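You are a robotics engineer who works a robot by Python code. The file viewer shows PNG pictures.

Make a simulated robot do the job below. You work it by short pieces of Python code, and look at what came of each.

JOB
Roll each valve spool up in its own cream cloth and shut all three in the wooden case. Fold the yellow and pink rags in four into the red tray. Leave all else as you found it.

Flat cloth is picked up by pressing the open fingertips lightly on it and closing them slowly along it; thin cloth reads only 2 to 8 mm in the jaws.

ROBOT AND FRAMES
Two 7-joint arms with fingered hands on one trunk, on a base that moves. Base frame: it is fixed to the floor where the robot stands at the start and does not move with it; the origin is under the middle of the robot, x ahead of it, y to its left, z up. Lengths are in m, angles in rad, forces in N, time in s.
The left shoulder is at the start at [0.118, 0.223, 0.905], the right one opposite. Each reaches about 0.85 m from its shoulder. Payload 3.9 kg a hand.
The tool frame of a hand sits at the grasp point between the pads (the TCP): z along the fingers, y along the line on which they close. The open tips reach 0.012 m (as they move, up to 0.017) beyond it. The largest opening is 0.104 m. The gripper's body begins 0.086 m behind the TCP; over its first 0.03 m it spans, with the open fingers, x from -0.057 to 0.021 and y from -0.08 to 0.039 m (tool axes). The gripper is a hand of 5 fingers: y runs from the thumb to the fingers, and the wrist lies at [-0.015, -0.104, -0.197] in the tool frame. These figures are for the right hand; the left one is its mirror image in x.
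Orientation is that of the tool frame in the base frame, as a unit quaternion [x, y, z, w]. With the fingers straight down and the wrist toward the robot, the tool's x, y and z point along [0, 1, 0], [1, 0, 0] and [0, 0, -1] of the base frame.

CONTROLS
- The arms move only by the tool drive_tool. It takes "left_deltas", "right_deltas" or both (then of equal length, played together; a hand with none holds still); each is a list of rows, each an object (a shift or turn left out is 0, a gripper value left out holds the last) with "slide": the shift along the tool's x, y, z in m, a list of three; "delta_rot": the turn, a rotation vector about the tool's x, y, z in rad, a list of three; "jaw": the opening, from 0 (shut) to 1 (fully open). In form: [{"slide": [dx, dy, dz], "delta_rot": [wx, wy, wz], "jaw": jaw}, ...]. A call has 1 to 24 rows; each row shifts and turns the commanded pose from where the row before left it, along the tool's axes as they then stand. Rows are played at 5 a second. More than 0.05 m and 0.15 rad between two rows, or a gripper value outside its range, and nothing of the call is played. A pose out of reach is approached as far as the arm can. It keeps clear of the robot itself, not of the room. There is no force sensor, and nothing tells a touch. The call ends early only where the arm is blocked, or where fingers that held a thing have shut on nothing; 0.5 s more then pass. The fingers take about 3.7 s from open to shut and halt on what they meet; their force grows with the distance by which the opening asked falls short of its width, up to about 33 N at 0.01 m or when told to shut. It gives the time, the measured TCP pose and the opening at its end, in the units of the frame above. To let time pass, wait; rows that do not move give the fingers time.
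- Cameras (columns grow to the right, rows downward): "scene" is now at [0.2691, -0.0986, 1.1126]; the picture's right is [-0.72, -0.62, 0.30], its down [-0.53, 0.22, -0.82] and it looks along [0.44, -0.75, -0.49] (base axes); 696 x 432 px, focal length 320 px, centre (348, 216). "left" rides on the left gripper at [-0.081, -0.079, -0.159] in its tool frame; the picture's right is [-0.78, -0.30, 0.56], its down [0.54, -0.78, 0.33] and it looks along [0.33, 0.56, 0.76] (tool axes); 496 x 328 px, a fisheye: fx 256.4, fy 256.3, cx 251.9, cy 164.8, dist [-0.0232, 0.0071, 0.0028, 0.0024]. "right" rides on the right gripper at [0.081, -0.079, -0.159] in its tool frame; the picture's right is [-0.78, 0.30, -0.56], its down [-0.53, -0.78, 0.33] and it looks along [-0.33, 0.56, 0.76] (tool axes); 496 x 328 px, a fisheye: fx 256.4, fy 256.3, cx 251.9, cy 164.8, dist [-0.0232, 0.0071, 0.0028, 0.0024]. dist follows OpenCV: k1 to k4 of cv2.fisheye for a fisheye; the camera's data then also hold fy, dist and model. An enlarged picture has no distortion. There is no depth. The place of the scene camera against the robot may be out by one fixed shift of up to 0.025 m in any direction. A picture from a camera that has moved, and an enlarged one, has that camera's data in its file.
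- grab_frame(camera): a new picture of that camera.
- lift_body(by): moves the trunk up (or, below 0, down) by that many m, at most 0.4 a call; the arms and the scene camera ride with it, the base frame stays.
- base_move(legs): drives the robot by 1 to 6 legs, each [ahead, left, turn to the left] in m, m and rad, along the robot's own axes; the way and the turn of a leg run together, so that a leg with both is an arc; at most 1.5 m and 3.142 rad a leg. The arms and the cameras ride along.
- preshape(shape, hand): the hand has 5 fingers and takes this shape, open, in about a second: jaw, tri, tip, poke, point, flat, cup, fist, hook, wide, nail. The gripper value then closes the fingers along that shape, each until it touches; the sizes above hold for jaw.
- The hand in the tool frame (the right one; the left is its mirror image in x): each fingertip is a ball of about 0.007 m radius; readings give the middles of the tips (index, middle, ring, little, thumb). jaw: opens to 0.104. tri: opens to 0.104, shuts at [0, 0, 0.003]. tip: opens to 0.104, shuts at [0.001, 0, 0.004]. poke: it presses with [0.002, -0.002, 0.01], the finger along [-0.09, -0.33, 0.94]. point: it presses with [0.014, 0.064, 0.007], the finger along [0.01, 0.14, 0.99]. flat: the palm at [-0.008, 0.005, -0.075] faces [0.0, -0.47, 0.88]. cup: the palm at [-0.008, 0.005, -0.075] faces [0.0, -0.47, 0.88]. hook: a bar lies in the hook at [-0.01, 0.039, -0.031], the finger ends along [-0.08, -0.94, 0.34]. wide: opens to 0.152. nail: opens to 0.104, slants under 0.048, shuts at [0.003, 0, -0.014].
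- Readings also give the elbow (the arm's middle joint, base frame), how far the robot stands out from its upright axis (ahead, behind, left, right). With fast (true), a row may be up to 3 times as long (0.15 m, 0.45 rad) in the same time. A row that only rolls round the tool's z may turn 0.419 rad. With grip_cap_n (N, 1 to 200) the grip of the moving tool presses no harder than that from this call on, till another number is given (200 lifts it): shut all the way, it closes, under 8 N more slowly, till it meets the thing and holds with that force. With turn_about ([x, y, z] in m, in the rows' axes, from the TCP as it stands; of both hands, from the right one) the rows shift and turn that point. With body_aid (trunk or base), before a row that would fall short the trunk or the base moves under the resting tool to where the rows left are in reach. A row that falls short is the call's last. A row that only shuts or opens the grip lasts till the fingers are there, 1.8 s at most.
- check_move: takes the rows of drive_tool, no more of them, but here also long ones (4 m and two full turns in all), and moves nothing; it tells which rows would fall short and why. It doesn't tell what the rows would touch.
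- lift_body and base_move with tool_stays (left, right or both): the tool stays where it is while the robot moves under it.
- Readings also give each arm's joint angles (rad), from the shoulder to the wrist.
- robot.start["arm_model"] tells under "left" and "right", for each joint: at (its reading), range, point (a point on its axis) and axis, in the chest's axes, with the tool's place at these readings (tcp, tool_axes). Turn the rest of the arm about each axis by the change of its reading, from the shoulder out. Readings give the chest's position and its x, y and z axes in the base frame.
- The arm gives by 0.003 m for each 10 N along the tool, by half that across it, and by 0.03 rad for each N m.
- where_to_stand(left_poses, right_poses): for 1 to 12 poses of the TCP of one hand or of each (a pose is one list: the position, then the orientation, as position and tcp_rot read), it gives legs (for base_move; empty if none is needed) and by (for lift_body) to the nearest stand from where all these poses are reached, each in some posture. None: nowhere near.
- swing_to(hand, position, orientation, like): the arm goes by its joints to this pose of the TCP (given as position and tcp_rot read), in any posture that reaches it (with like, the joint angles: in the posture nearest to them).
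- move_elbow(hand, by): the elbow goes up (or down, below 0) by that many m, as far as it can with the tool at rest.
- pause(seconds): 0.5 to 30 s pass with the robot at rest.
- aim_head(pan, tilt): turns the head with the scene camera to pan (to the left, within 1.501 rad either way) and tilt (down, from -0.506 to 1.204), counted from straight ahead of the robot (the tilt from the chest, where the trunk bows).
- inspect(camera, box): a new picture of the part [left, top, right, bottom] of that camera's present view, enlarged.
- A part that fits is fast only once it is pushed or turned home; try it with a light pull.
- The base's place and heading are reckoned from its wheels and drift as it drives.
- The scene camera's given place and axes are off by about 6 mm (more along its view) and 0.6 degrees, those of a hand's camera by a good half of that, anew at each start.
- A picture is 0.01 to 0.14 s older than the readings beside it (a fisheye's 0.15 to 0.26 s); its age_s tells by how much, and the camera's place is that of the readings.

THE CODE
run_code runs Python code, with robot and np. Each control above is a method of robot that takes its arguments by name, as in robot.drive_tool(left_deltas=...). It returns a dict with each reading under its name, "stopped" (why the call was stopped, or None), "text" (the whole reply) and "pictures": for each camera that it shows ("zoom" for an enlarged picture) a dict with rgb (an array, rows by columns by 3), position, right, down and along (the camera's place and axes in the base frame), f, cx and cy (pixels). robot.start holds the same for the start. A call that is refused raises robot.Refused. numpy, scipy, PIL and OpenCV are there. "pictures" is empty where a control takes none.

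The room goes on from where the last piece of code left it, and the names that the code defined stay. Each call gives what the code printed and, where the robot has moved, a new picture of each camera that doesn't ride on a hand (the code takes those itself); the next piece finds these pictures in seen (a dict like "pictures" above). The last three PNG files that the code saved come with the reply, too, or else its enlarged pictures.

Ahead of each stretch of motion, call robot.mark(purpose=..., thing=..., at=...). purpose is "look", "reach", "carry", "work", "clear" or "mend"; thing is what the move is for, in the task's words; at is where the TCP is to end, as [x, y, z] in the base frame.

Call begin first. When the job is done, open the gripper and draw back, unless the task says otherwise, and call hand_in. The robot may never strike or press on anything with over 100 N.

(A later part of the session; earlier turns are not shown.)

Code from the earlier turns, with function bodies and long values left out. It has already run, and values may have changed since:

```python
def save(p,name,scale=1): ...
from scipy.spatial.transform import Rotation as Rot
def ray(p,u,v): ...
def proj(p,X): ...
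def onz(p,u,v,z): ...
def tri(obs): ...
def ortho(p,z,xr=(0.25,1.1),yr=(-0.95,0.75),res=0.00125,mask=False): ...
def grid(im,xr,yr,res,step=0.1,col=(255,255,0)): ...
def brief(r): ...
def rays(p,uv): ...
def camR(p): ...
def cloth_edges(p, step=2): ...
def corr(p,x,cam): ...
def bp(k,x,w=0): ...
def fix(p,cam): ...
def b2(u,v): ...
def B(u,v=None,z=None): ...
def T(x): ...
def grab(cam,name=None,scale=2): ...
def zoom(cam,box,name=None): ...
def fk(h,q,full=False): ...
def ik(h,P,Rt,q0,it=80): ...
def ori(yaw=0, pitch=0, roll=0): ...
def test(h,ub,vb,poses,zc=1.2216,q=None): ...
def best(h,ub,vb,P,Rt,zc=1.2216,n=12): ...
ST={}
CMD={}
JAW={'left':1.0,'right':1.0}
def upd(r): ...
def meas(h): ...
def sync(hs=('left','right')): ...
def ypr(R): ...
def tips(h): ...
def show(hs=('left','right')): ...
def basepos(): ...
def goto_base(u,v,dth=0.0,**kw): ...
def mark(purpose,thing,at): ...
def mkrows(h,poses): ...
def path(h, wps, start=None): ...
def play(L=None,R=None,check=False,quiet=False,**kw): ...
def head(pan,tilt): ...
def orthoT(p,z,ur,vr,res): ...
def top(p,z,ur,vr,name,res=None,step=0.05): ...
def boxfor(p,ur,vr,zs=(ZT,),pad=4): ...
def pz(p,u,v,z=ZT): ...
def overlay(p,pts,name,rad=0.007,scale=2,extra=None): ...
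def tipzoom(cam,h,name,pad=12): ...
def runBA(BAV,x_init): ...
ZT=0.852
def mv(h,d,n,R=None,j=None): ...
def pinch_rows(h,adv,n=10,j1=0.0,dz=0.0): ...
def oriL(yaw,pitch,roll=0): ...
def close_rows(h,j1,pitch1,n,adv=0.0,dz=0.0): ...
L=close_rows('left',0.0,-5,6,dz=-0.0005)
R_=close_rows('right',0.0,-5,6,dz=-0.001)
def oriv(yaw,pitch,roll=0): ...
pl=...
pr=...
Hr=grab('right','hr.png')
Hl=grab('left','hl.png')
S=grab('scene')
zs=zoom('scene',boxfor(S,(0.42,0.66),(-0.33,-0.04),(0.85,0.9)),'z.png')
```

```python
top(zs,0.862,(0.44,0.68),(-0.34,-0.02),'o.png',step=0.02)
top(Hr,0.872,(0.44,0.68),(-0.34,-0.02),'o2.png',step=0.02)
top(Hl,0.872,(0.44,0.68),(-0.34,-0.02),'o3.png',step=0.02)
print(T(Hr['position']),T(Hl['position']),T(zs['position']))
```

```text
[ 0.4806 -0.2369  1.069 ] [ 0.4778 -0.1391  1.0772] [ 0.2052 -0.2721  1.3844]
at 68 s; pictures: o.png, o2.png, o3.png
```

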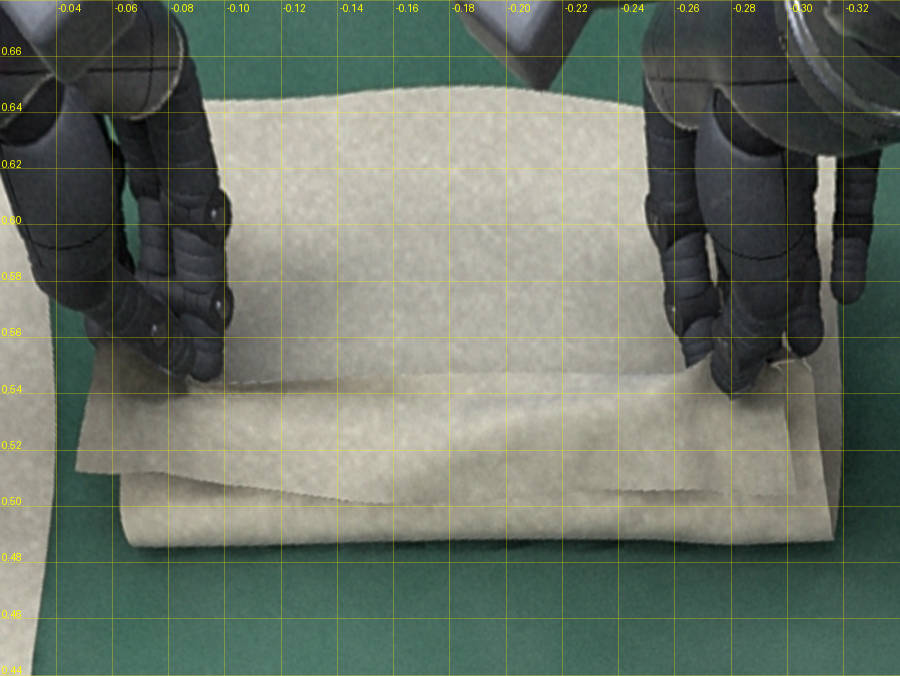

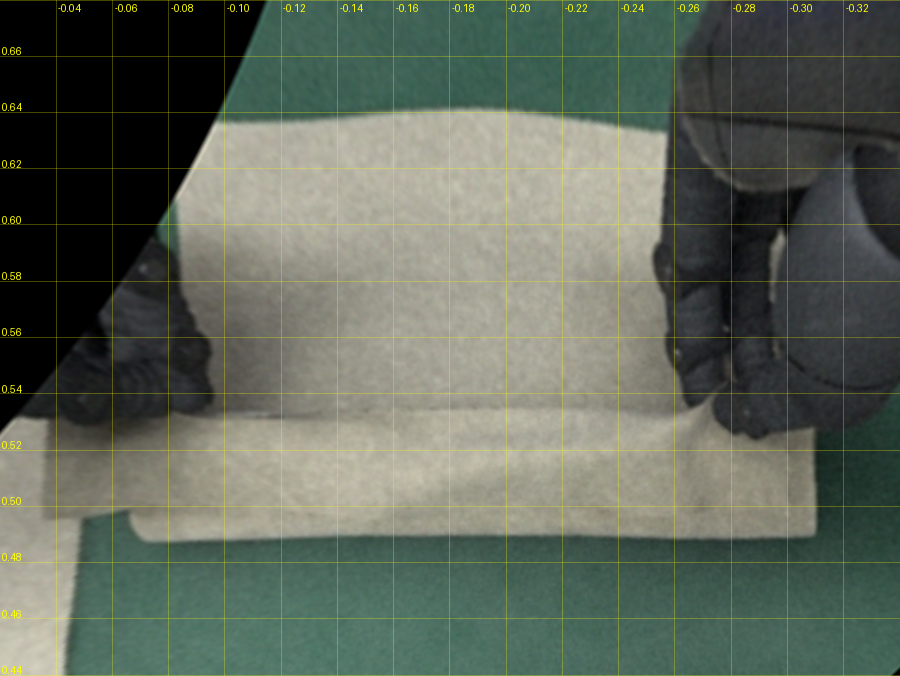

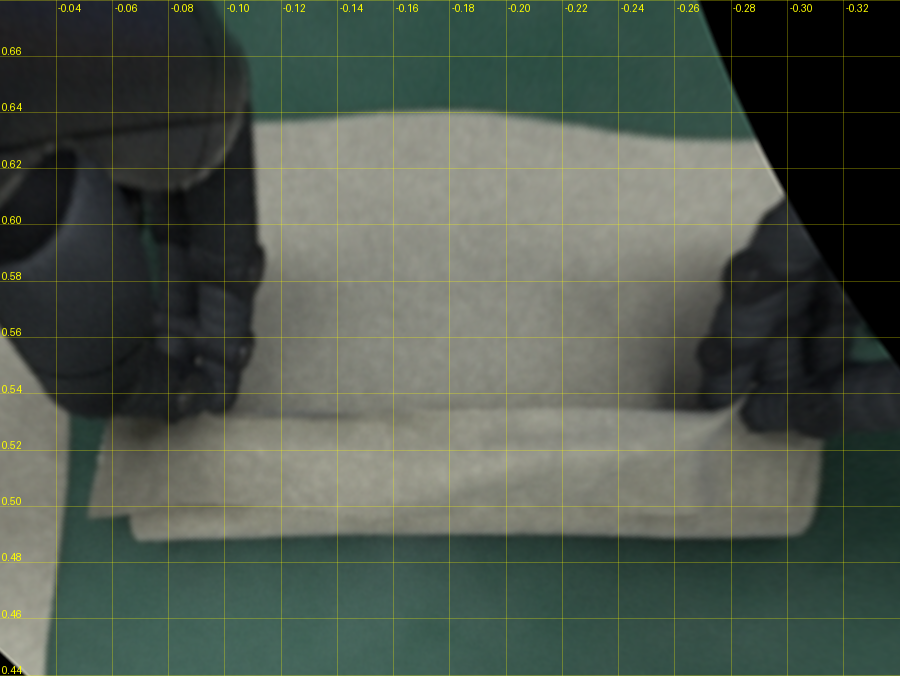

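```python
pl=path('left',[((0.535,-0.092,0.868),oriv(-22,18),0,4)])
pr=path('right',[((0.533,-0.282,0.868),oriv(22,18),0,4)])
r=play(L=pl,R=pr)
mark('clear','edge of the first cream cloth',(0.53,-0.29,0.92))
pl=path('left',[((0.537,-0.092,0.870),oriv(-22,18),0.25,4),((0.54,-0.08,0.92),oriv(-22,12),0.45,5)])
pr=path('right',[((0.535,-0.282,0.870),oriv(22,18),0.25,4),((0.535,-0.285,0.92),oriv(22,12),0.45,5)])
r=play(L=pl,R=pr)
Hr=grab('right','hr.png');Hl=grab('left','hl.png')
S=grab('scene');zs=zoom('scene',boxfor(S,(0.46,0.66),(-0.33,-0.04),(0.85,0.87)),'z.png')
```

```text
left P [ 0.5355 -0.0926  0.8672] ypr [-23.2  16.8  -6.8] gap 0.0032 dev [ 0.5 -0.6 -0.8] [ 0.2  0.1 -0.3] q [1.625, 0.878, -2.084, 1.89, 1.253, -0.77, 0.789] elbow [0.35 0.18 1.22]
right P [ 0.5327 -0.2821  0.8668] ypr [23.1 16.8  7.3] gap 0.0055 dev [-0.3 -0.1 -1.2] [0.2 0.2 0. ] q [1.148, 0.429, -1.475, 1.763, 0.939, -1.262, 1.016] elbow [ 0.41 -0.63  1.1 ]
t 69.3 stopped None
left P [ 0.5397 -0.0808  0.9195] ypr [-22.7  11.5  -4.5] gap 0.0464 dev [-0.3 -0.8 -0.5] [ 0.2  0.3 -0.2] q [1.74, 0.977, -2.07, 2.012, 1.208, -0.813, 0.813] elbow [0.33 0.2  1.24]
right P [ 0.5352 -0.2853  0.9191] ypr [22.6 11.3  4.8] gap 0.0464 dev [ 0.2 -0.3 -0.9] [0.1 0.3 0.1] q [1.216, 0.463, -1.438, 1.897, 0.899, -1.346, 1.08] elbow [ 0.42 -0.64  1.12]
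t 72.9 stopped None
at 73 s; pictures: scene, hr.png, hl.png, z.png
```

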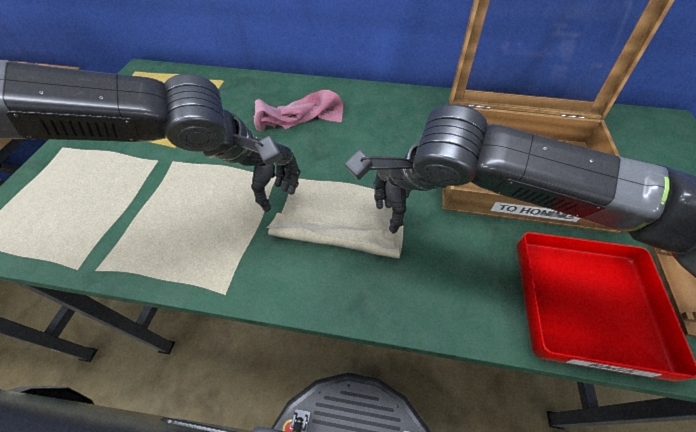

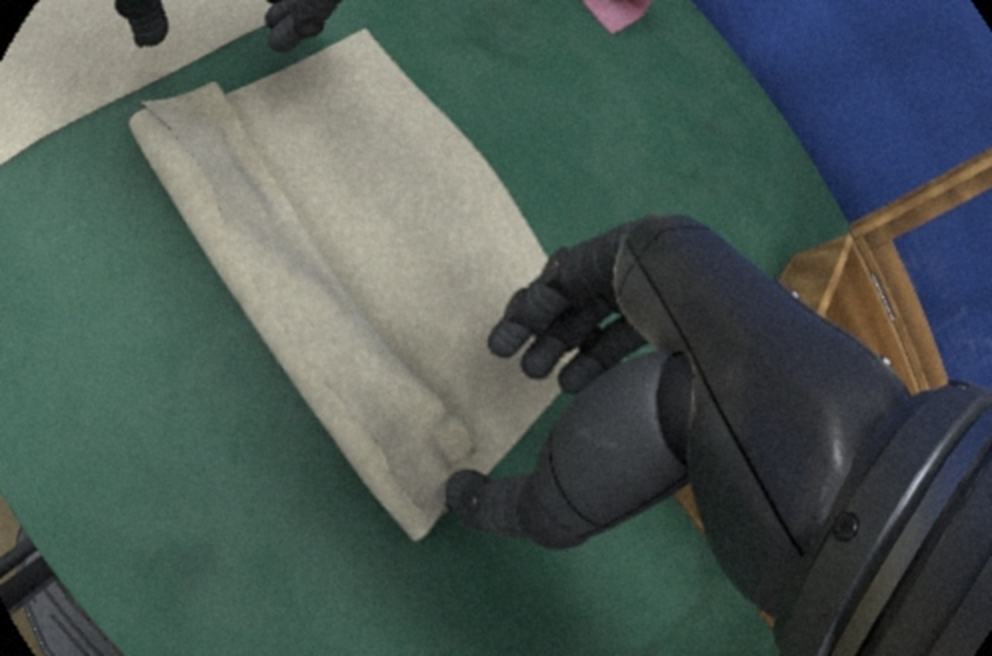

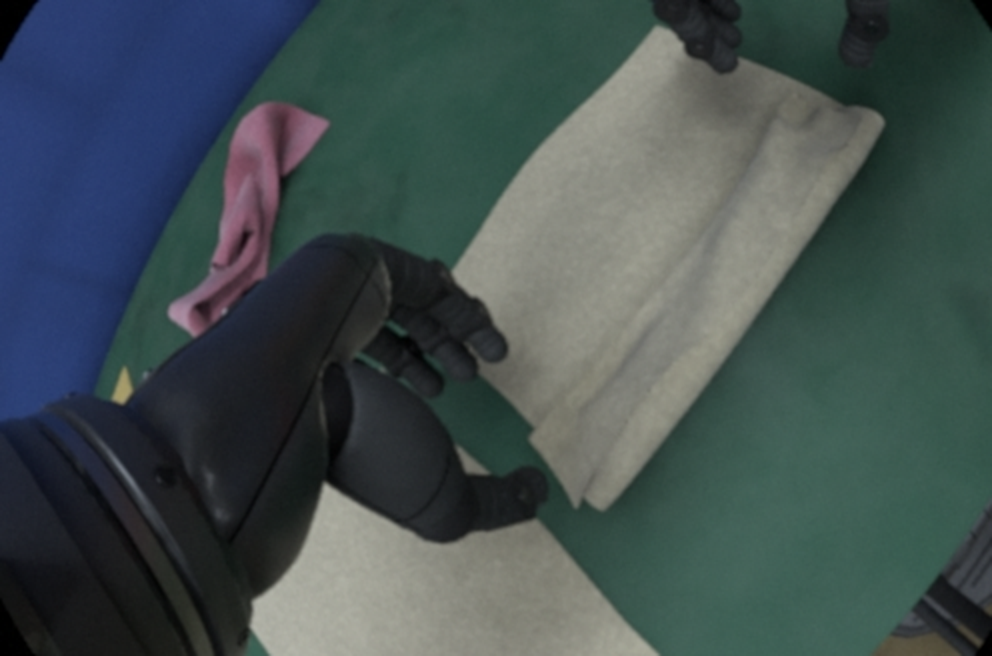

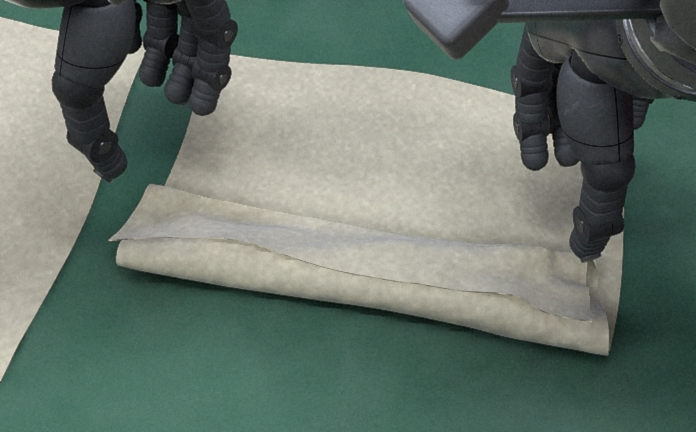

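```python
mark('reach','first spool in its cloth, to roll it',(0.43,-0.21,0.84))
pr=path('right',[((0.54,-0.40,0.93),ori(70,-25),0.45,12)])
pl=path('left',[((0.49,-0.13,0.93),ori(-10,-5),0.45,6),((0.44,-0.21,0.915),ori(0,-20),0.45,6)])
r=play(L=pl,R=pr,check=True)
if 'every row' in r['text']:
    r=play(L=pl,R=pr)
    r=upd(robot.preshape(shape='flat',hand='left')); print(ST['left_fingertips'],ST['left_finger_gap']); show()
    Hr=grab('right','hr.png');Hl=grab('left','hl.png')
```

```text
left rows 12 max step 0.021 rot 0.079
right rows 12 max step 0.014 rot 0.127
every row is in reach
left fingertips at the last pose, as now bent (base frame): [[0.496, -0.148, 0.921], [0.493, -0.132, 0.921], [0.49, -0.115, 0.925], [0.485, -0.1, 0.937], [0.437, -0.151, 0.901]]
right fingertips at the last pose, as now bent (base frame): [[0.591, -0.291, 0.938], [0.607, -0.294, 0.938], [0.624, -0.298, 0.942], [0.638, -0.305, 0.953], [0.585, -0.347, 0.912]]
left P [ 0.4392 -0.2107  0.9139] ypr [ -0.  -19.8   0.1] gap 0.0464 dev [-0.8 -0.7 -1.1] [0.1 0.2 0. ] q [1.25, 0.463, -2.042, 2.461, 0.019, -1.936, 1.991] elbow [0.41 0.07 1.12]
right P [ 0.5396 -0.3996  0.9288] ypr [ 69.9 -25.1   0.2] gap 0.0464 dev [-0.4  0.4 -1.2] [ 0.1  0.2 -0. ] q [1.021, 1.066, -1.389, 1.916, 2.016, -0.436, -0.925] elbow [ 0.29 -0.79  1.13]
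t 76.4 stopped None
[[-0.0112, 0.0919, -0.0199], [0.0111, 0.0986, -0.0128], [0.032, 0.0929, -0.0174], [0.0541, 0.0707, -0.032], [-0.0449, 0.0544, -0.0473]] 0.096
left P [ 0.4398 -0.2107  0.9143] ypr [ -0.  -19.8   0.1] gap 0.096 dev [-0.2 -0.7 -0.7] [0.1 0.2 0. ] q [1.251, 0.464, -2.042, 2.461, 0.019, -1.934, 1.99] elbow [0.41 0.07 1.12]
right P [ 0.5395 -0.3997  0.9288] ypr [ 69.9 -25.1   0.2] gap 0.0464 dev [-0.5  0.3 -1.2] [ 0.1  0.2 -0. ] q [1.021, 1.066, -1.389, 1.916, 2.016, -0.436, -0.925] elbow [ 0.29 -0.79  1.13]
t 77.3 stopped None
at 77 s; pictures: scene, hr.png, hl.png
```

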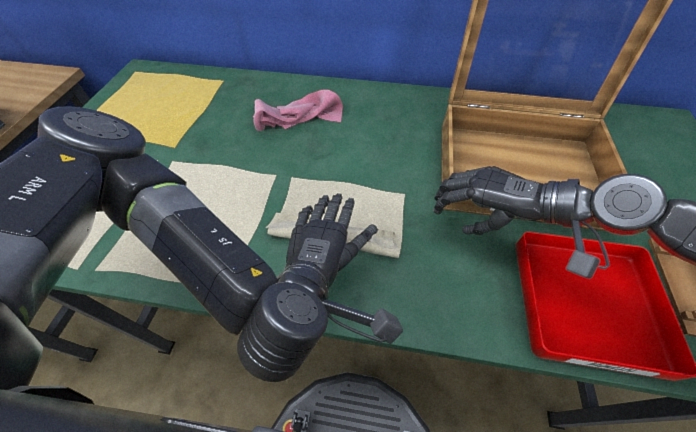

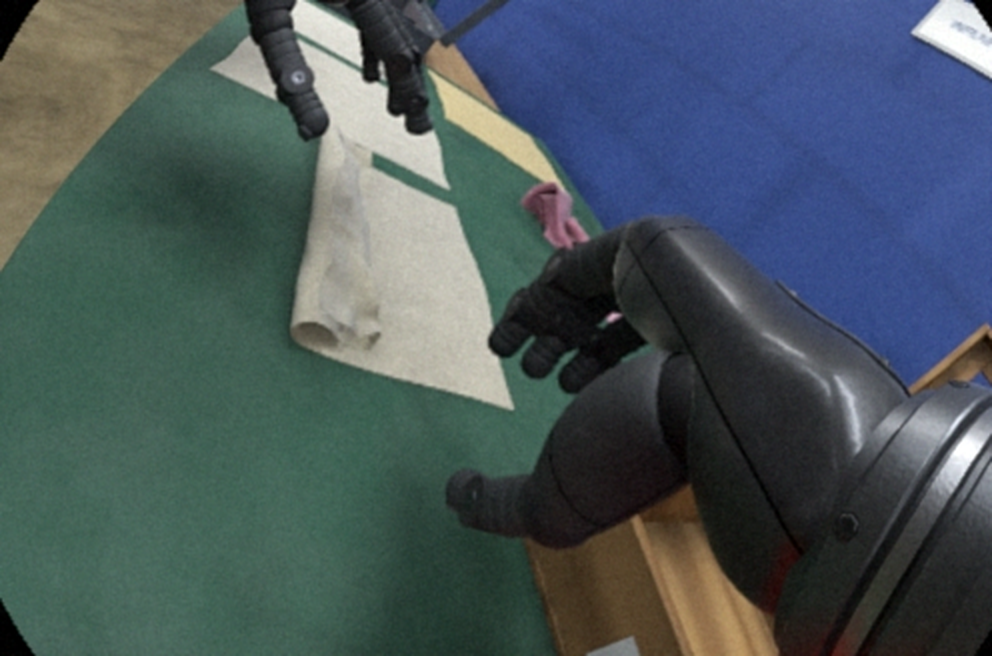

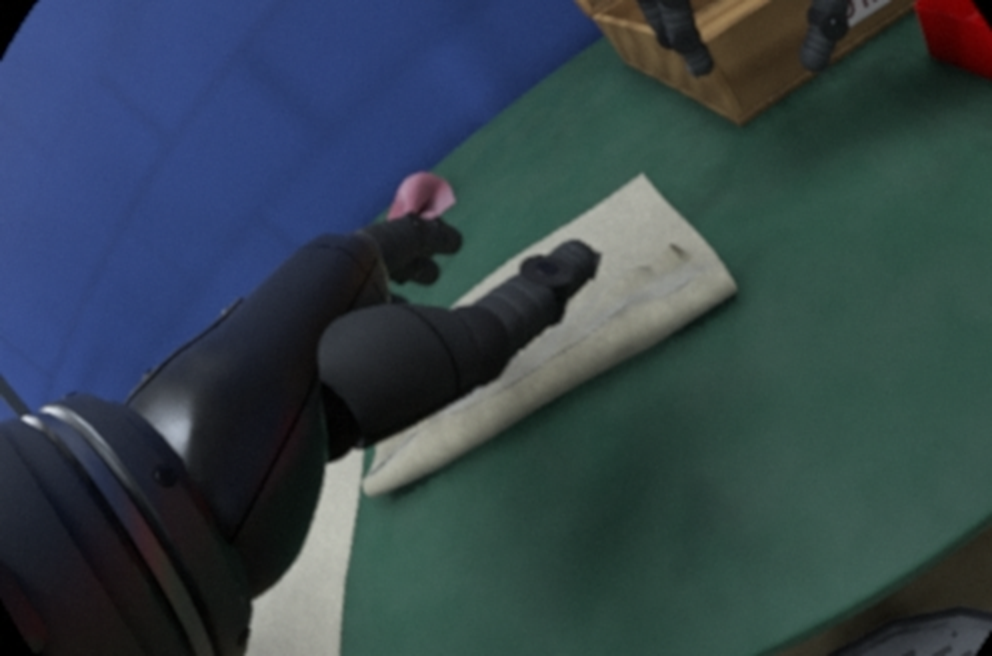

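```python
JAW['left']=1.0
Hr=grab('right')
a=zoom('right',[90,0,270,110],'a.png')
b=zoom('right',[130,130,210,200],'b.png')
print(T(Hr['position']))
r=robot.check_move(left_deltas=[{'slide':[0,0,0]}]);print(r['text'])
```

```text
[ 0.4195 -0.4986  1.0379]
every row is in reach
left fingertips at the last pose, as now bent (base frame): [[0.545, -0.147, 0.964], [0.551, -0.124, 0.96], [0.541, -0.104, 0.963], [0.512, -0.086, 0.969], [0.506, -0.187, 0.976]]
at 77 s; pictures: scene, a.png, b.png
```

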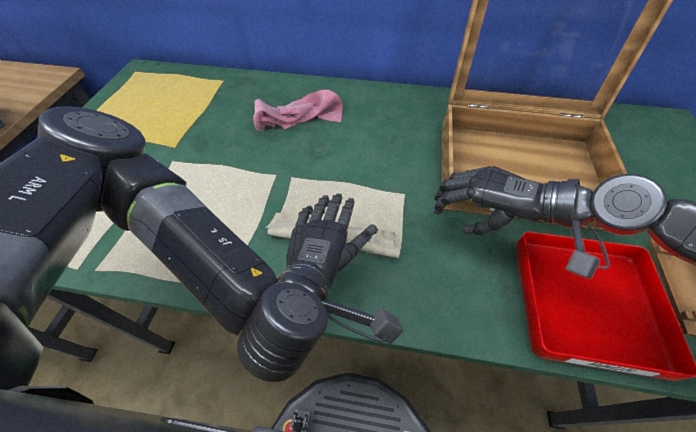

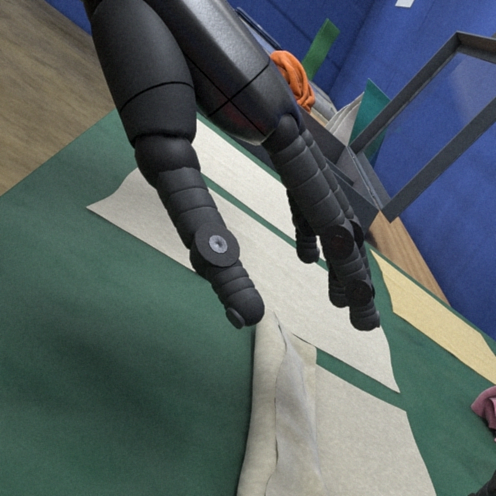

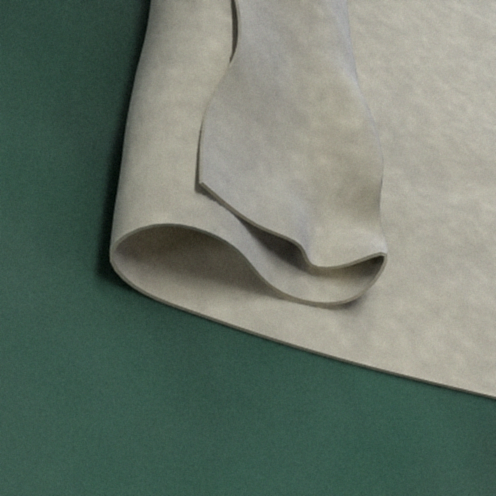

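```python
pl=path('left',[((0.434,-0.212,0.84),ori(0,-28),None,6),((0.434,-0.212,0.819),ori(0,-28),None,4)])
pl=[(p,r_,None) for p,r_,j in pl]
pl2=path('left',[((0.554,-0.212,0.814),ori(0,-28),None,12)],start=(pl[-1][0],pl[-1][1],1.0)); pl2=[(p,r_,None) for p,r_,j in pl2]
r=play(L=pl+pl2,check=True)
```

```text
left rows 22 max step 0.017 rot 0.034
every row is in reach
left fingertips at the last pose, as now bent (base frame): [[0.65, -0.134, 0.874], [0.657, -0.111, 0.871], [0.646, -0.091, 0.872], [0.617, -0.073, 0.874], [0.61, -0.174, 0.879]]
at 77 s; pictures: scene
```

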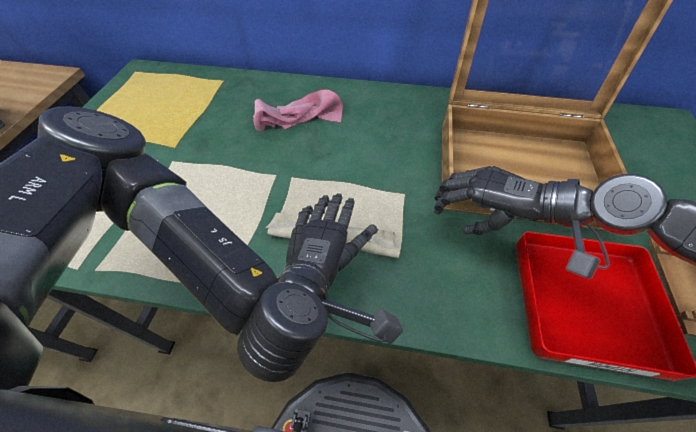

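```python
mark('work','first spool in its cloth, rolling',(0.554,-0.212,0.814))
r=play(L=pl)
print(tips('left'),ST['left_fingertips'],ST['left_finger_gap'])
Hr=grab('right','hr.png');Hl=grab('left','hl.png')
a=zoom('right',[90,50,240,200],'a.png')
```

```text
left P [ 0.4328 -0.2124  0.8176] ypr [ -0.1 -28.    0.1] gap 0.096 dev [-1.2 -0.4 -1.4] [ 0.1  0.  -0. ] q [0.836, 0.508, -2.04, 2.169, -0.522, -1.808, 1.897] elbow [0.34 0.08 1.02]
t 79.9 stopped None
[[ 0.5057 -0.2246  0.8844]
 [ 0.5175 -0.2012  0.8849]
 [ 0.507  -0.1795  0.8846]
 [ 0.4822 -0.1576  0.885 ]
 [ 0.4609 -0.2535  0.8862]] [[-0.012, 0.0957, -0.0248], [0.0114, 0.1063, -0.0197], [0.0331, 0.0969, -0.0243], [0.055, 0.0752, -0.0363], [-0.0409, 0.057, -0.0474]] 0.096
at 80 s; pictures: scene, hr.png, hl.png, a.png
```

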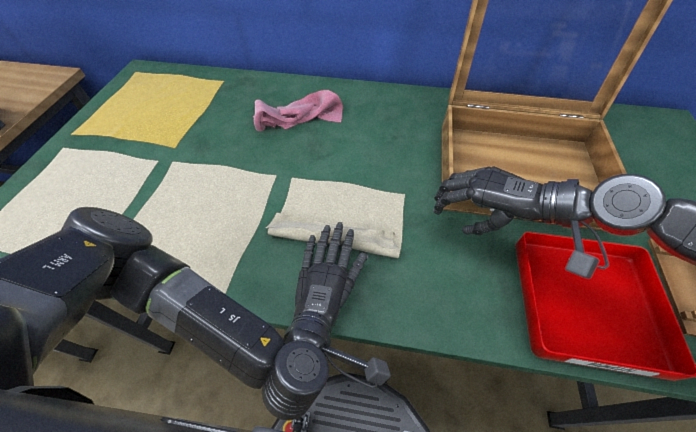

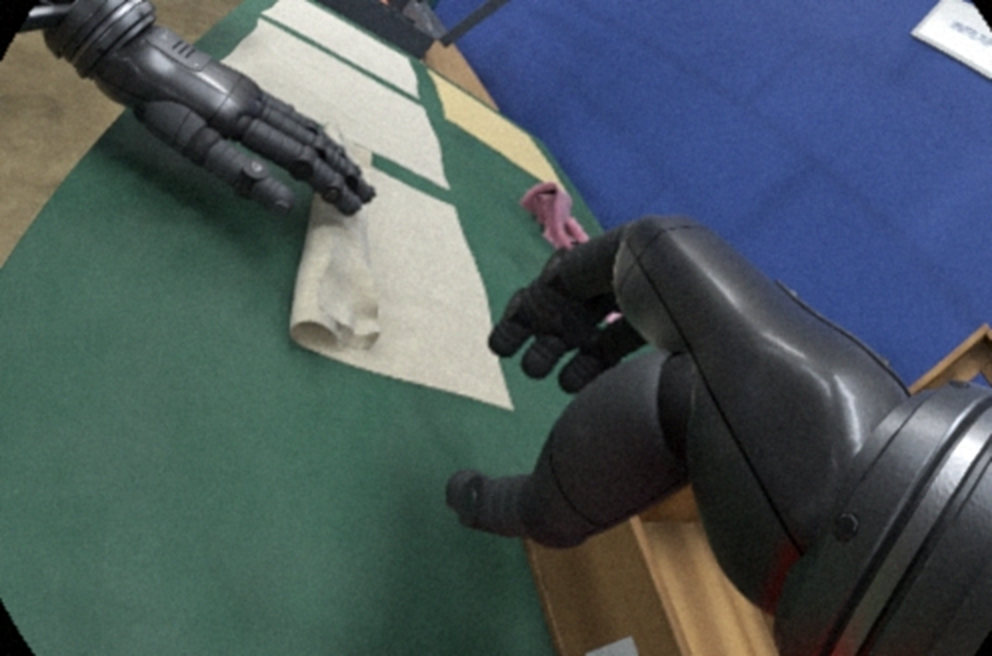

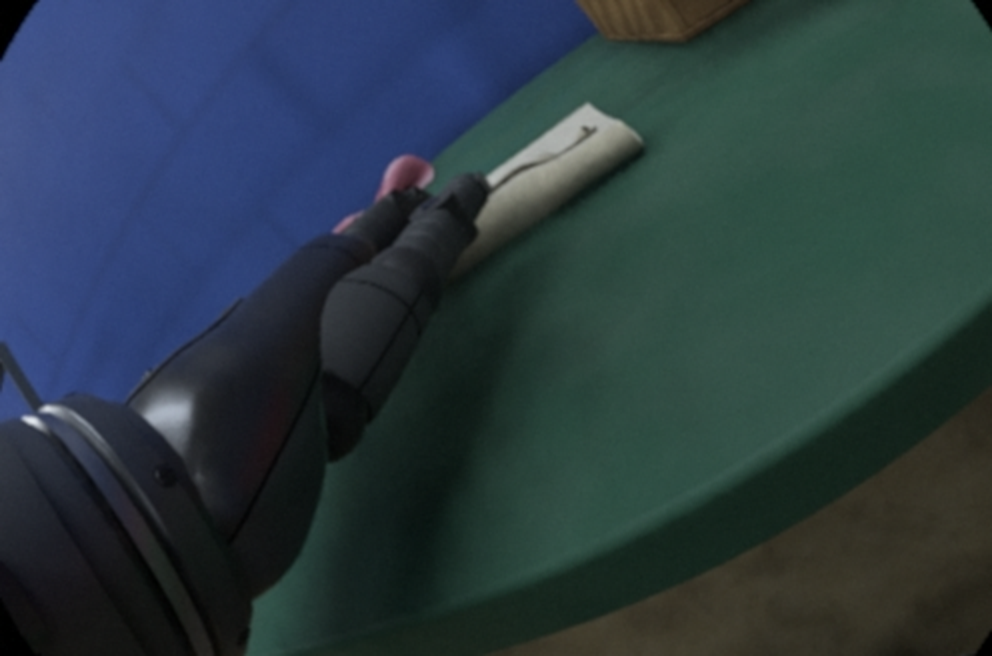

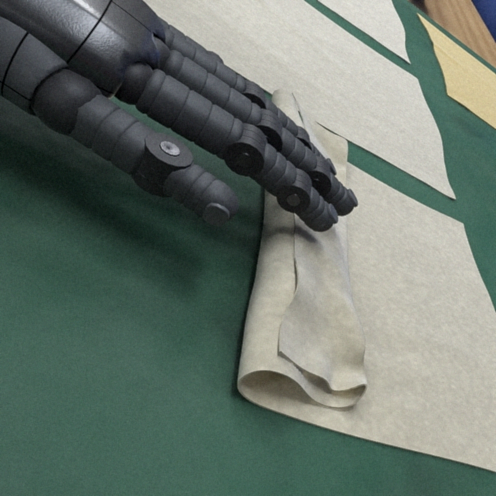

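```python
def mvf(h,d,n,R=None): return [(p,r_,None) for p,r_,j in mv(h,d,n,R)]
r=play(L=mvf('left',(0,0,-0.009),3))
print(tips('left')[:,2],ST['left_fingertips'])
dev=(meas('left')[0]-CMD['left'][0])[2]
Hr=grab('right');a=zoom('right',[90,50,240,200],'a.png')
```

```text
left P [ 0.4337 -0.2115  0.8094] ypr [ -0.1 -28.2   0.1] gap 0.096 dev [-0.3  0.5 -0.6] [ 0.1 -0.2 -0. ] q [0.78, 0.527, -1.991, 2.143, -0.564, -1.768, 1.868] elbow [0.33 0.09 1.01]
t 80.8 stopped None
[0.8764 0.8769 0.8771 0.877  0.878 ] [[-0.012, 0.0957, -0.0248], [0.0114, 0.1063, -0.0197], [0.0333, 0.0981, -0.0242], [0.055, 0.0752, -0.0363], [-0.0409, 0.057, -0.0474]]
at 81 s; pictures: scene, a.png
```

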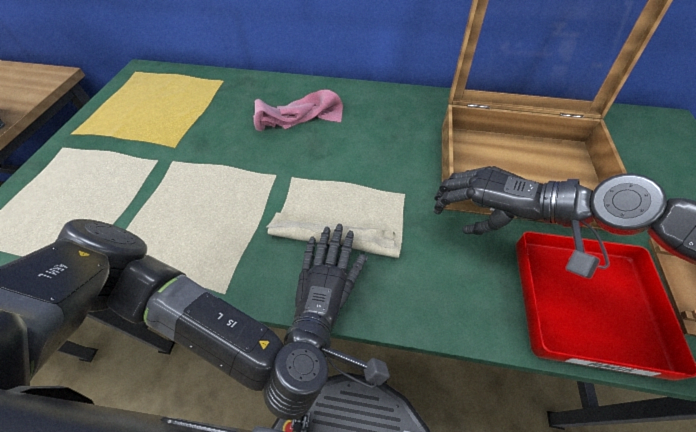

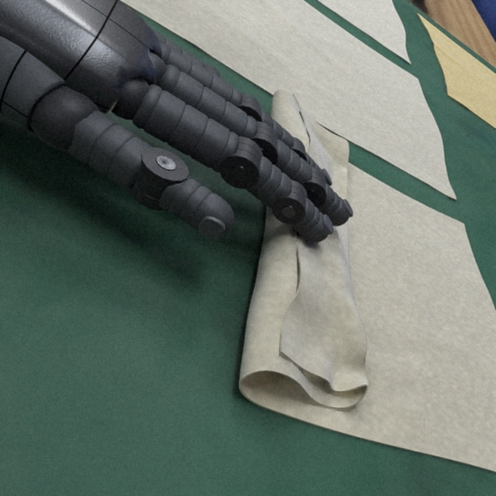

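```python
P=CMD['left'][0]
pl=[(p,r_,None) for p,r_,j in path('left',[(P+[0.002,0,-0.003],None,None,2),(P+[0.06,0,-0.003],None,None,9)])]
r=play(L=pl)
print(tips('left')[:,2],ST['left_fingertips'])
Hr=grab('right');a=zoom('right',[110,50,260,200],'a.png');b=zoom('right',[140,125,220,205],'b.png')
S=grab('scene');zs=zoom('scene',boxfor(S,(0.46,0.66),(-0.33,-0.04),(0.85,0.87)),'z.png')
```

```text
left P [ 0.4937 -0.2123  0.8071] ypr [ -0.1 -28.2   0.2] gap 0.0 dev [-0.3 -0.3  0.1] [ 0.1 -0.2 -0. ] q [0.857, 0.538, -1.916, 2.039, -0.457, -1.611, 1.873] elbow [0.34 0.09 1.02]
t 83.5 stopped None
[0.8744 0.8748 0.8746 0.8748 0.8757] [[-0.012, 0.0967, -0.0245], [0.0114, 0.1063, -0.0197], [0.0338, 0.0965, -0.0247], [0.055, 0.0752, -0.0363], [-0.0409, 0.057, -0.0474]]
at 84 s; pictures: scene, a.png, b.png, z.png
```

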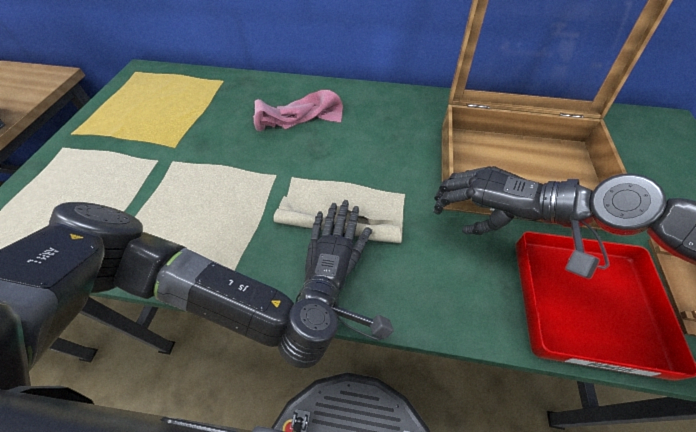

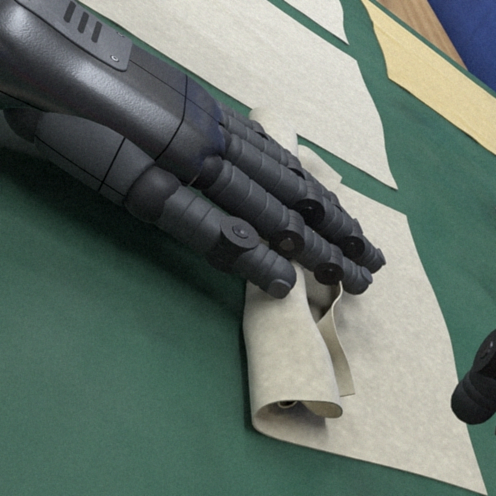

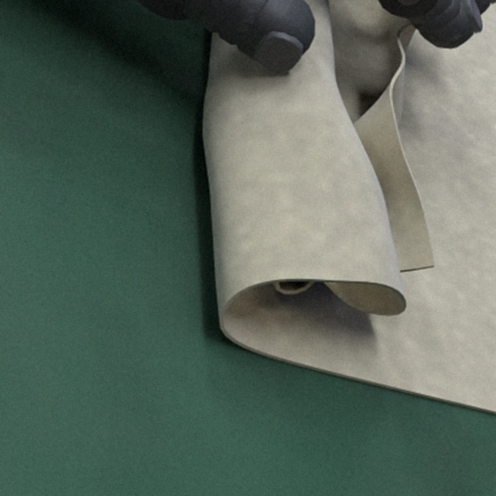

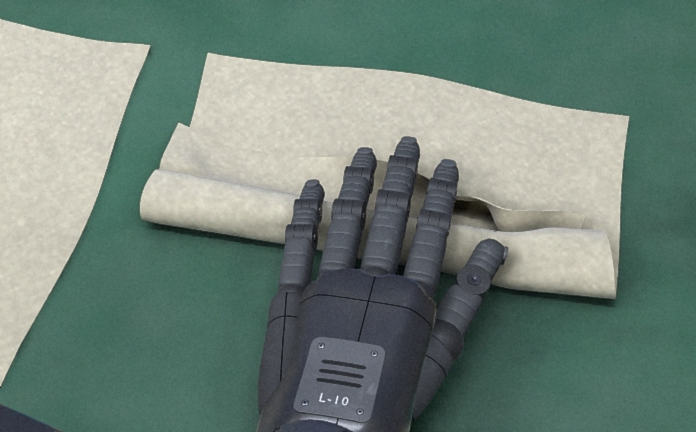

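```python
r=play(L=mvf('left',(0.07,0,-0.001),10))
print(tips('left')[:,2],ST['left_fingertips'])
Hr=grab('right');a=zoom('right',[130,60,280,210],'a.png');b=zoom('right',[150,125,240,215],'b.png')
S=grab('scene');zs=zoom('scene',boxfor(S,(0.49,0.68),(-0.33,-0.04),(0.85,0.87)),'z.png')
```

```text
left P [ 0.5638 -0.2126  0.805 ] ypr [ -0.1 -28.1   0. ] gap 0.0 dev [-0.2 -0.6 -1. ] [-0.  -0.1 -0.1] q [0.942, 0.52, -1.855, 1.878, -0.346, -1.429, 1.876] elbow [0.36 0.08 1.04]
t 89.9 stopped None
[0.8715 0.8724 0.8722 0.8724 0.8722] [[-0.0117, 0.097, -0.0236], [0.0114, 0.1063, -0.0197], [0.0338, 0.0965, -0.0247], [0.0553, 0.0758, -0.036], [-0.0409, 0.0563, -0.0461]]
at 91 s; pictures: scene, a.png, b.png, z.png
```

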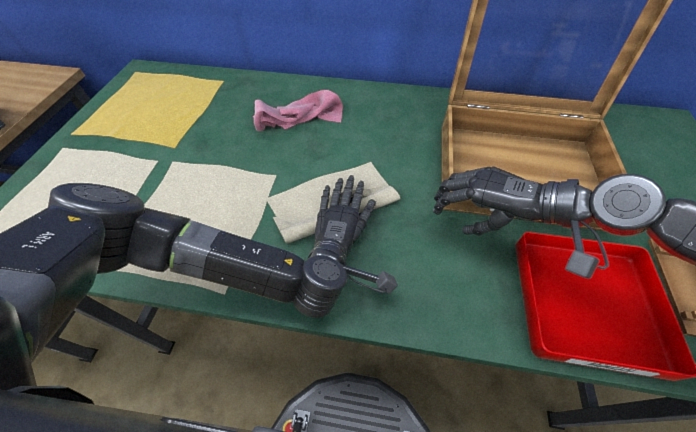

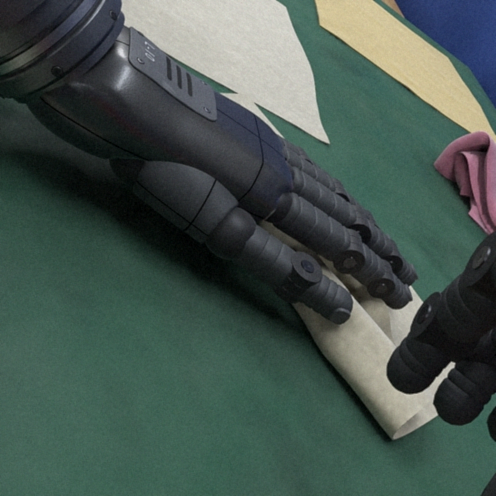

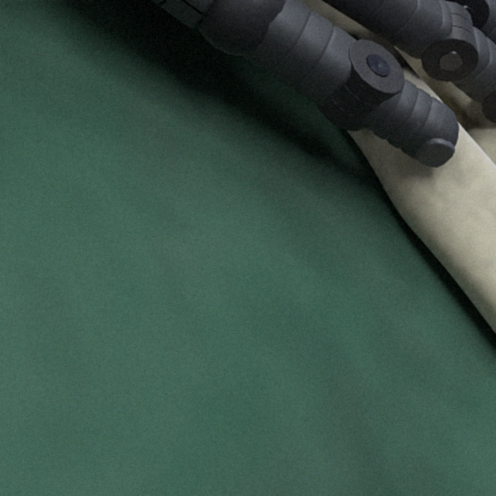

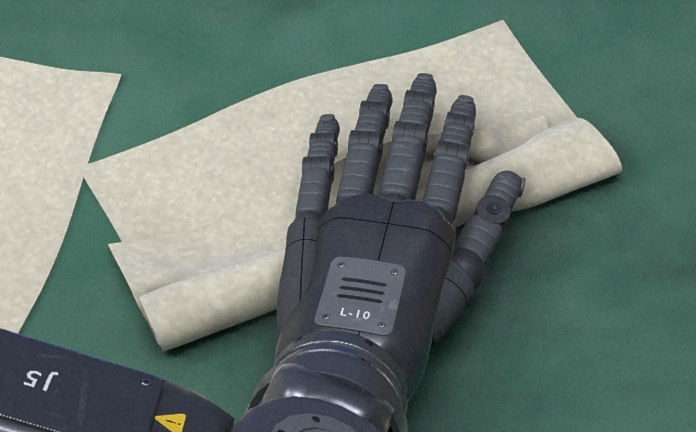

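```python
mark('mend','first spool in its cloth, rolling',(0.47,-0.19,0.835))
P=CMD['left'][0]
pl=[(p,r_,None) for p,r_,j in path('left',[(P+[-0.008,0,0.025],None,None,3),((0.47,-0.195,0.84),ori(15,-28),None,6)])]
r=play(L=pl)
Hr=grab('right');a=zoom('right',[130,60,280,210],'a.png')
S=grab('scene');zs=zoom('scene',boxfor(S,(0.47,0.72),(-0.34,-0.02),(0.85,0.87)),'z.png')
top(zs,0.858,(0.46,0.74),(-0.36,0.0),'o.png',step=0.02)
```

```text
left P [ 0.4693 -0.1957  0.8396] ypr [ 14.9 -28.   -0. ] gap 0.0 dev [-0.7 -0.7 -0.4] [-0.  -0.1 -0.1] q [0.794, 0.464, -1.824, 2.128, -0.41, -1.967, 1.862] elbow [0.34 0.07 1.  ]
t 93.1 stopped None
at 93 s; pictures: scene, a.png, z.png, o.png
```

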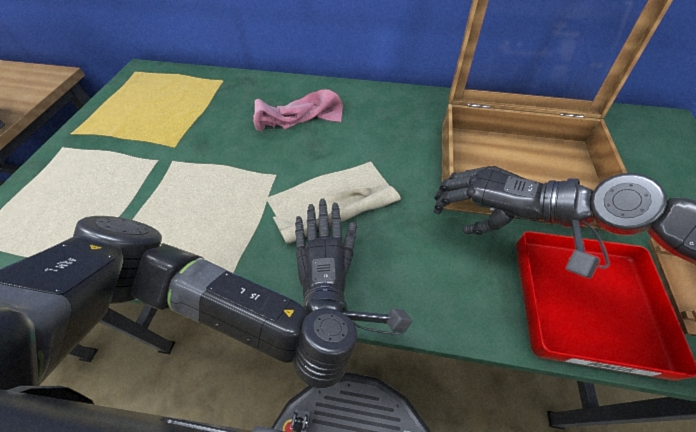

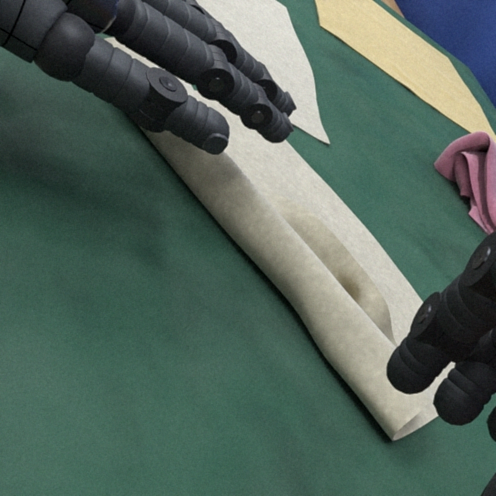

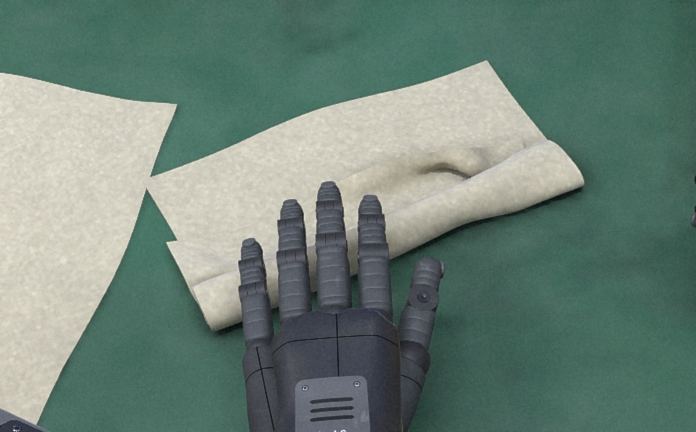

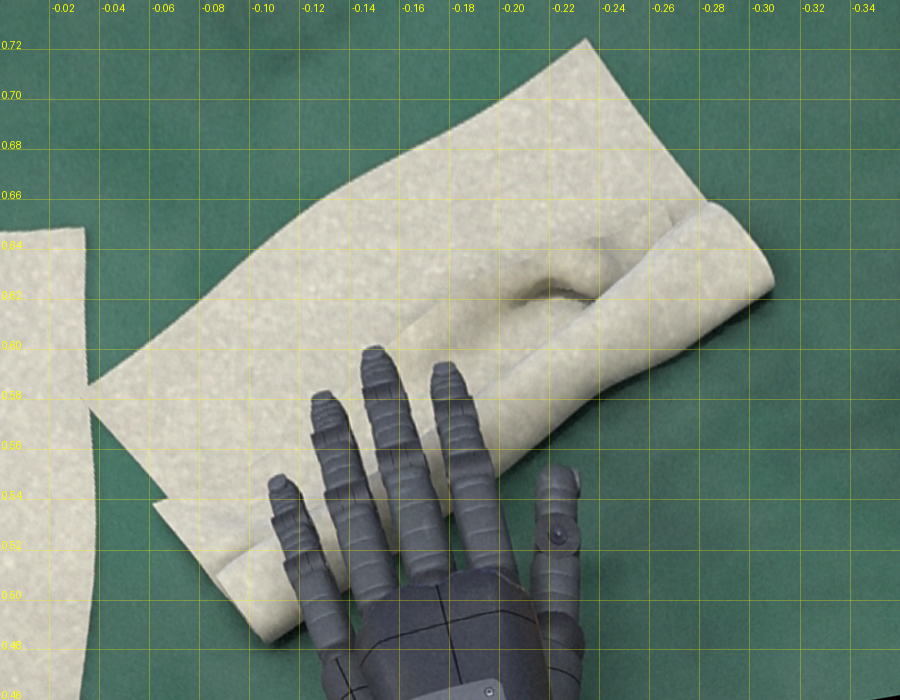

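```python
def stroke(h,c,ang,yaw,z0=0.806,dz=-0.004,length=0.066,start=0.060,napp=5,lift=0.018):
    e=np.array([np.cos(np.radians(ang)),np.sin(np.radians(ang)),0]); c=np.array([c[0],c[1],0.]); R=ori(yaw,-28)
    p0=c-start*e
    w=[(p0+[0,0,z0+0.014],R,None,napp),(p0+0.002*e+[0,0,z0],R,None,3),(p0+length*e+[0,0,z0+dz],R,None,8)]
    if lift: w.append((p0+(length-0.002)*e+[0,0,z0+lift],R,None,3))
    return [(p,r_,None) for p,r_,j in path(h,w)]
mark('work','first spool in its cloth, rolling',(0.567,-0.196,0.802))
pl=stroke('left',(0.562,-0.199),35,15,lift=0)
r=play(L=pl,check=True)
if 'every row' in r['text']:
    r=play(L=pl);print(tips('left')[:,2])
    Hr=grab('right');a=zoom('right',[130,60,280,210],'a.png')
    S=grab('scene');zs=zoom('scene',boxfor(S,(0.47,0.72),(-0.34,-0.02),(0.85,0.87)),'z.png')
    top(zs,0.858,(0.46,0.74),(-0.36,0.0),'o.png',step=0.02)
```

```text
left rows 16 max step 0.018 rot 0.000
every row is in reach
left fingertips at the last pose, as now bent (base frame): [[0.661, -0.097, 0.867], [0.661, -0.072, 0.868], [0.644, -0.055, 0.868], [0.613, -0.044, 0.869], [0.63, -0.14, 0.869]]
left P [ 0.5665 -0.196   0.8026] ypr [ 15.1 -28.3  -0. ] gap 0.096 dev [-0.4 -0.4  0.6] [ 0.1 -0.3  0.1] q [0.791, 0.445, -1.663, 1.81, -0.356, -1.637, 1.834] elbow [0.34 0.06 1.  ]
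t 96.7 stopped None
[0.8687 0.8704 0.8701 0.8724 0.8714]
at 97 s; pictures: scene, a.png, z.png, o.png
```

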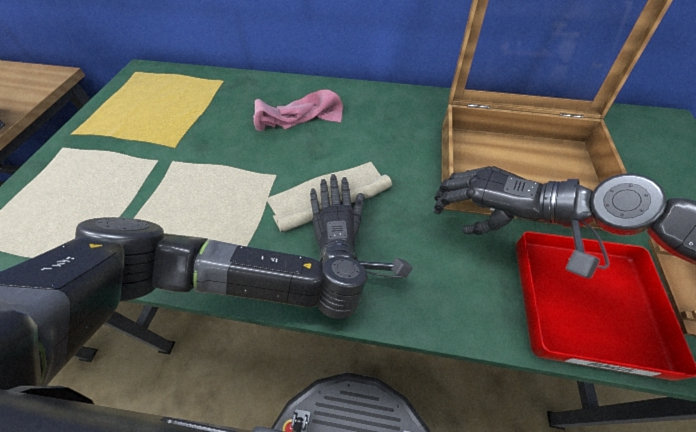

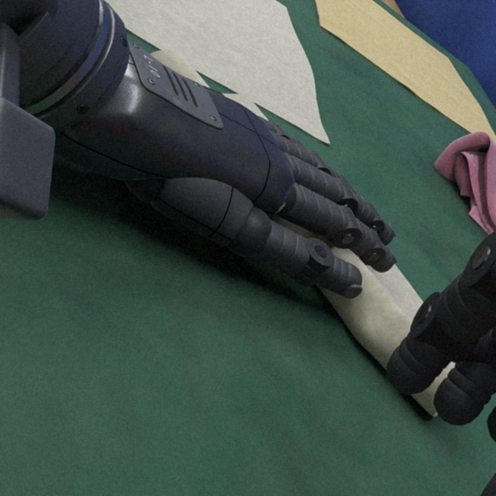

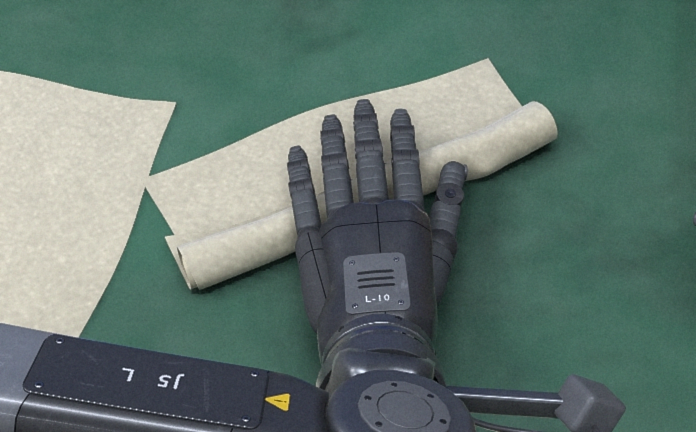

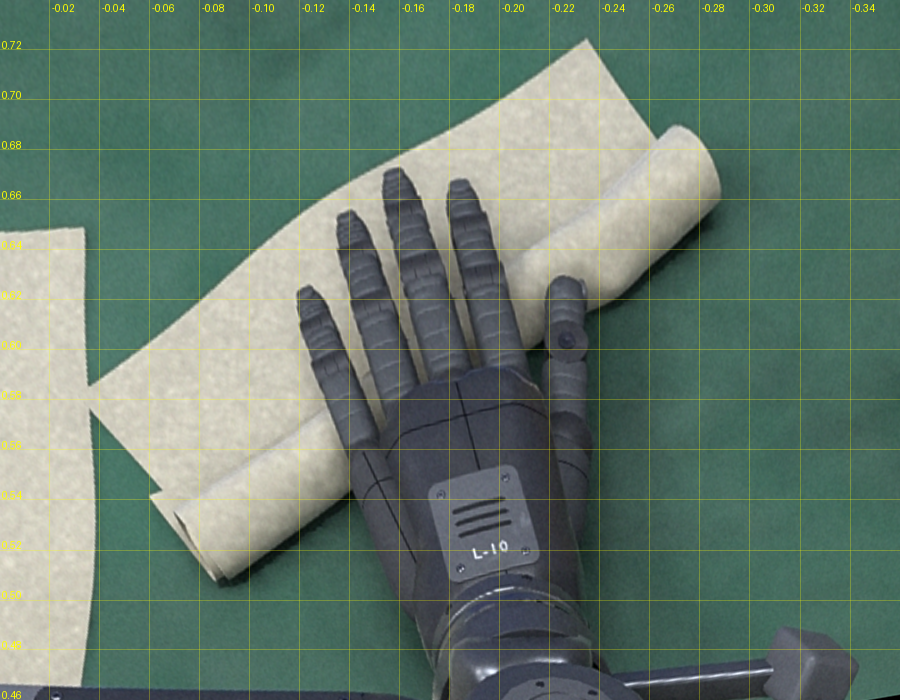

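```python
def rel(h,w): return [(p,r_,None) for p,r_,j in path(h,w)]
def strokes(h,c,ang,yaw,n,z0=0.8065,dz=-0.004,length=0.066,start=0.060,first_lift=True,napp=4,last_len=None):
    e=np.array([np.cos(np.radians(ang)),np.sin(np.radians(ang)),0]); c=np.array([c[0],c[1],0.]); R=ori(yaw,-28); w=[]
    if first_lift: w.append((CMD[h][0]-0.006*e+[0,0,0.017],None,None,3))
    for i in range(n):
        ln=length if (i<n-1 or last_len is None) else last_len
        p0=c-start*e+i*length/2*e
        w+=[(p0+[0,0,z0+0.011],R,None,napp if i==0 else 3),(p0+0.002*e+[0,0,z0],R,None,2),(p0+ln*e+[0,0,z0+dz*ln/length],R,None,7)]
        if i<n-1: w.append((p0+(ln-0.006)*e+[0,0,z0+dz+0.017],R,None,2))
    return rel(h,w)
mark('work','first spool in its cloth, rolling',(0.622,-0.157,0.803))
pl=strokes('left',(0.591,-0.180),37,17,2)
r=play(L=pl);print(tips('left')[:,2])
Hr=grab('right');a=zoom('right',[130,60,300,210],'a.png')
S=grab('scene');zs=zoom('scene',boxfor(S,(0.52,0.76),(-0.30,0.02),(0.85,0.87)),'z.png')
top(zs,0.858,(0.50,0.78),(-0.32,0.04),'o.png',step=0.02)
```

```text
left P [ 0.6216 -0.1571  0.8042] ypr [ 16.7 -28.6  -0.2] gap 0.096 dev [-0.6 -0.6  1.7] [ 0.  -0.6 -0.3] q [0.853, 0.503, -1.618, 1.707, -0.291, -1.487, 1.843] elbow [0.35 0.08 1.02]
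t 104.1 stopped None
[0.8702 0.8723 0.8719 0.8719 0.8743]
at 104 s; pictures: scene, a.png, z.png, o.png
```

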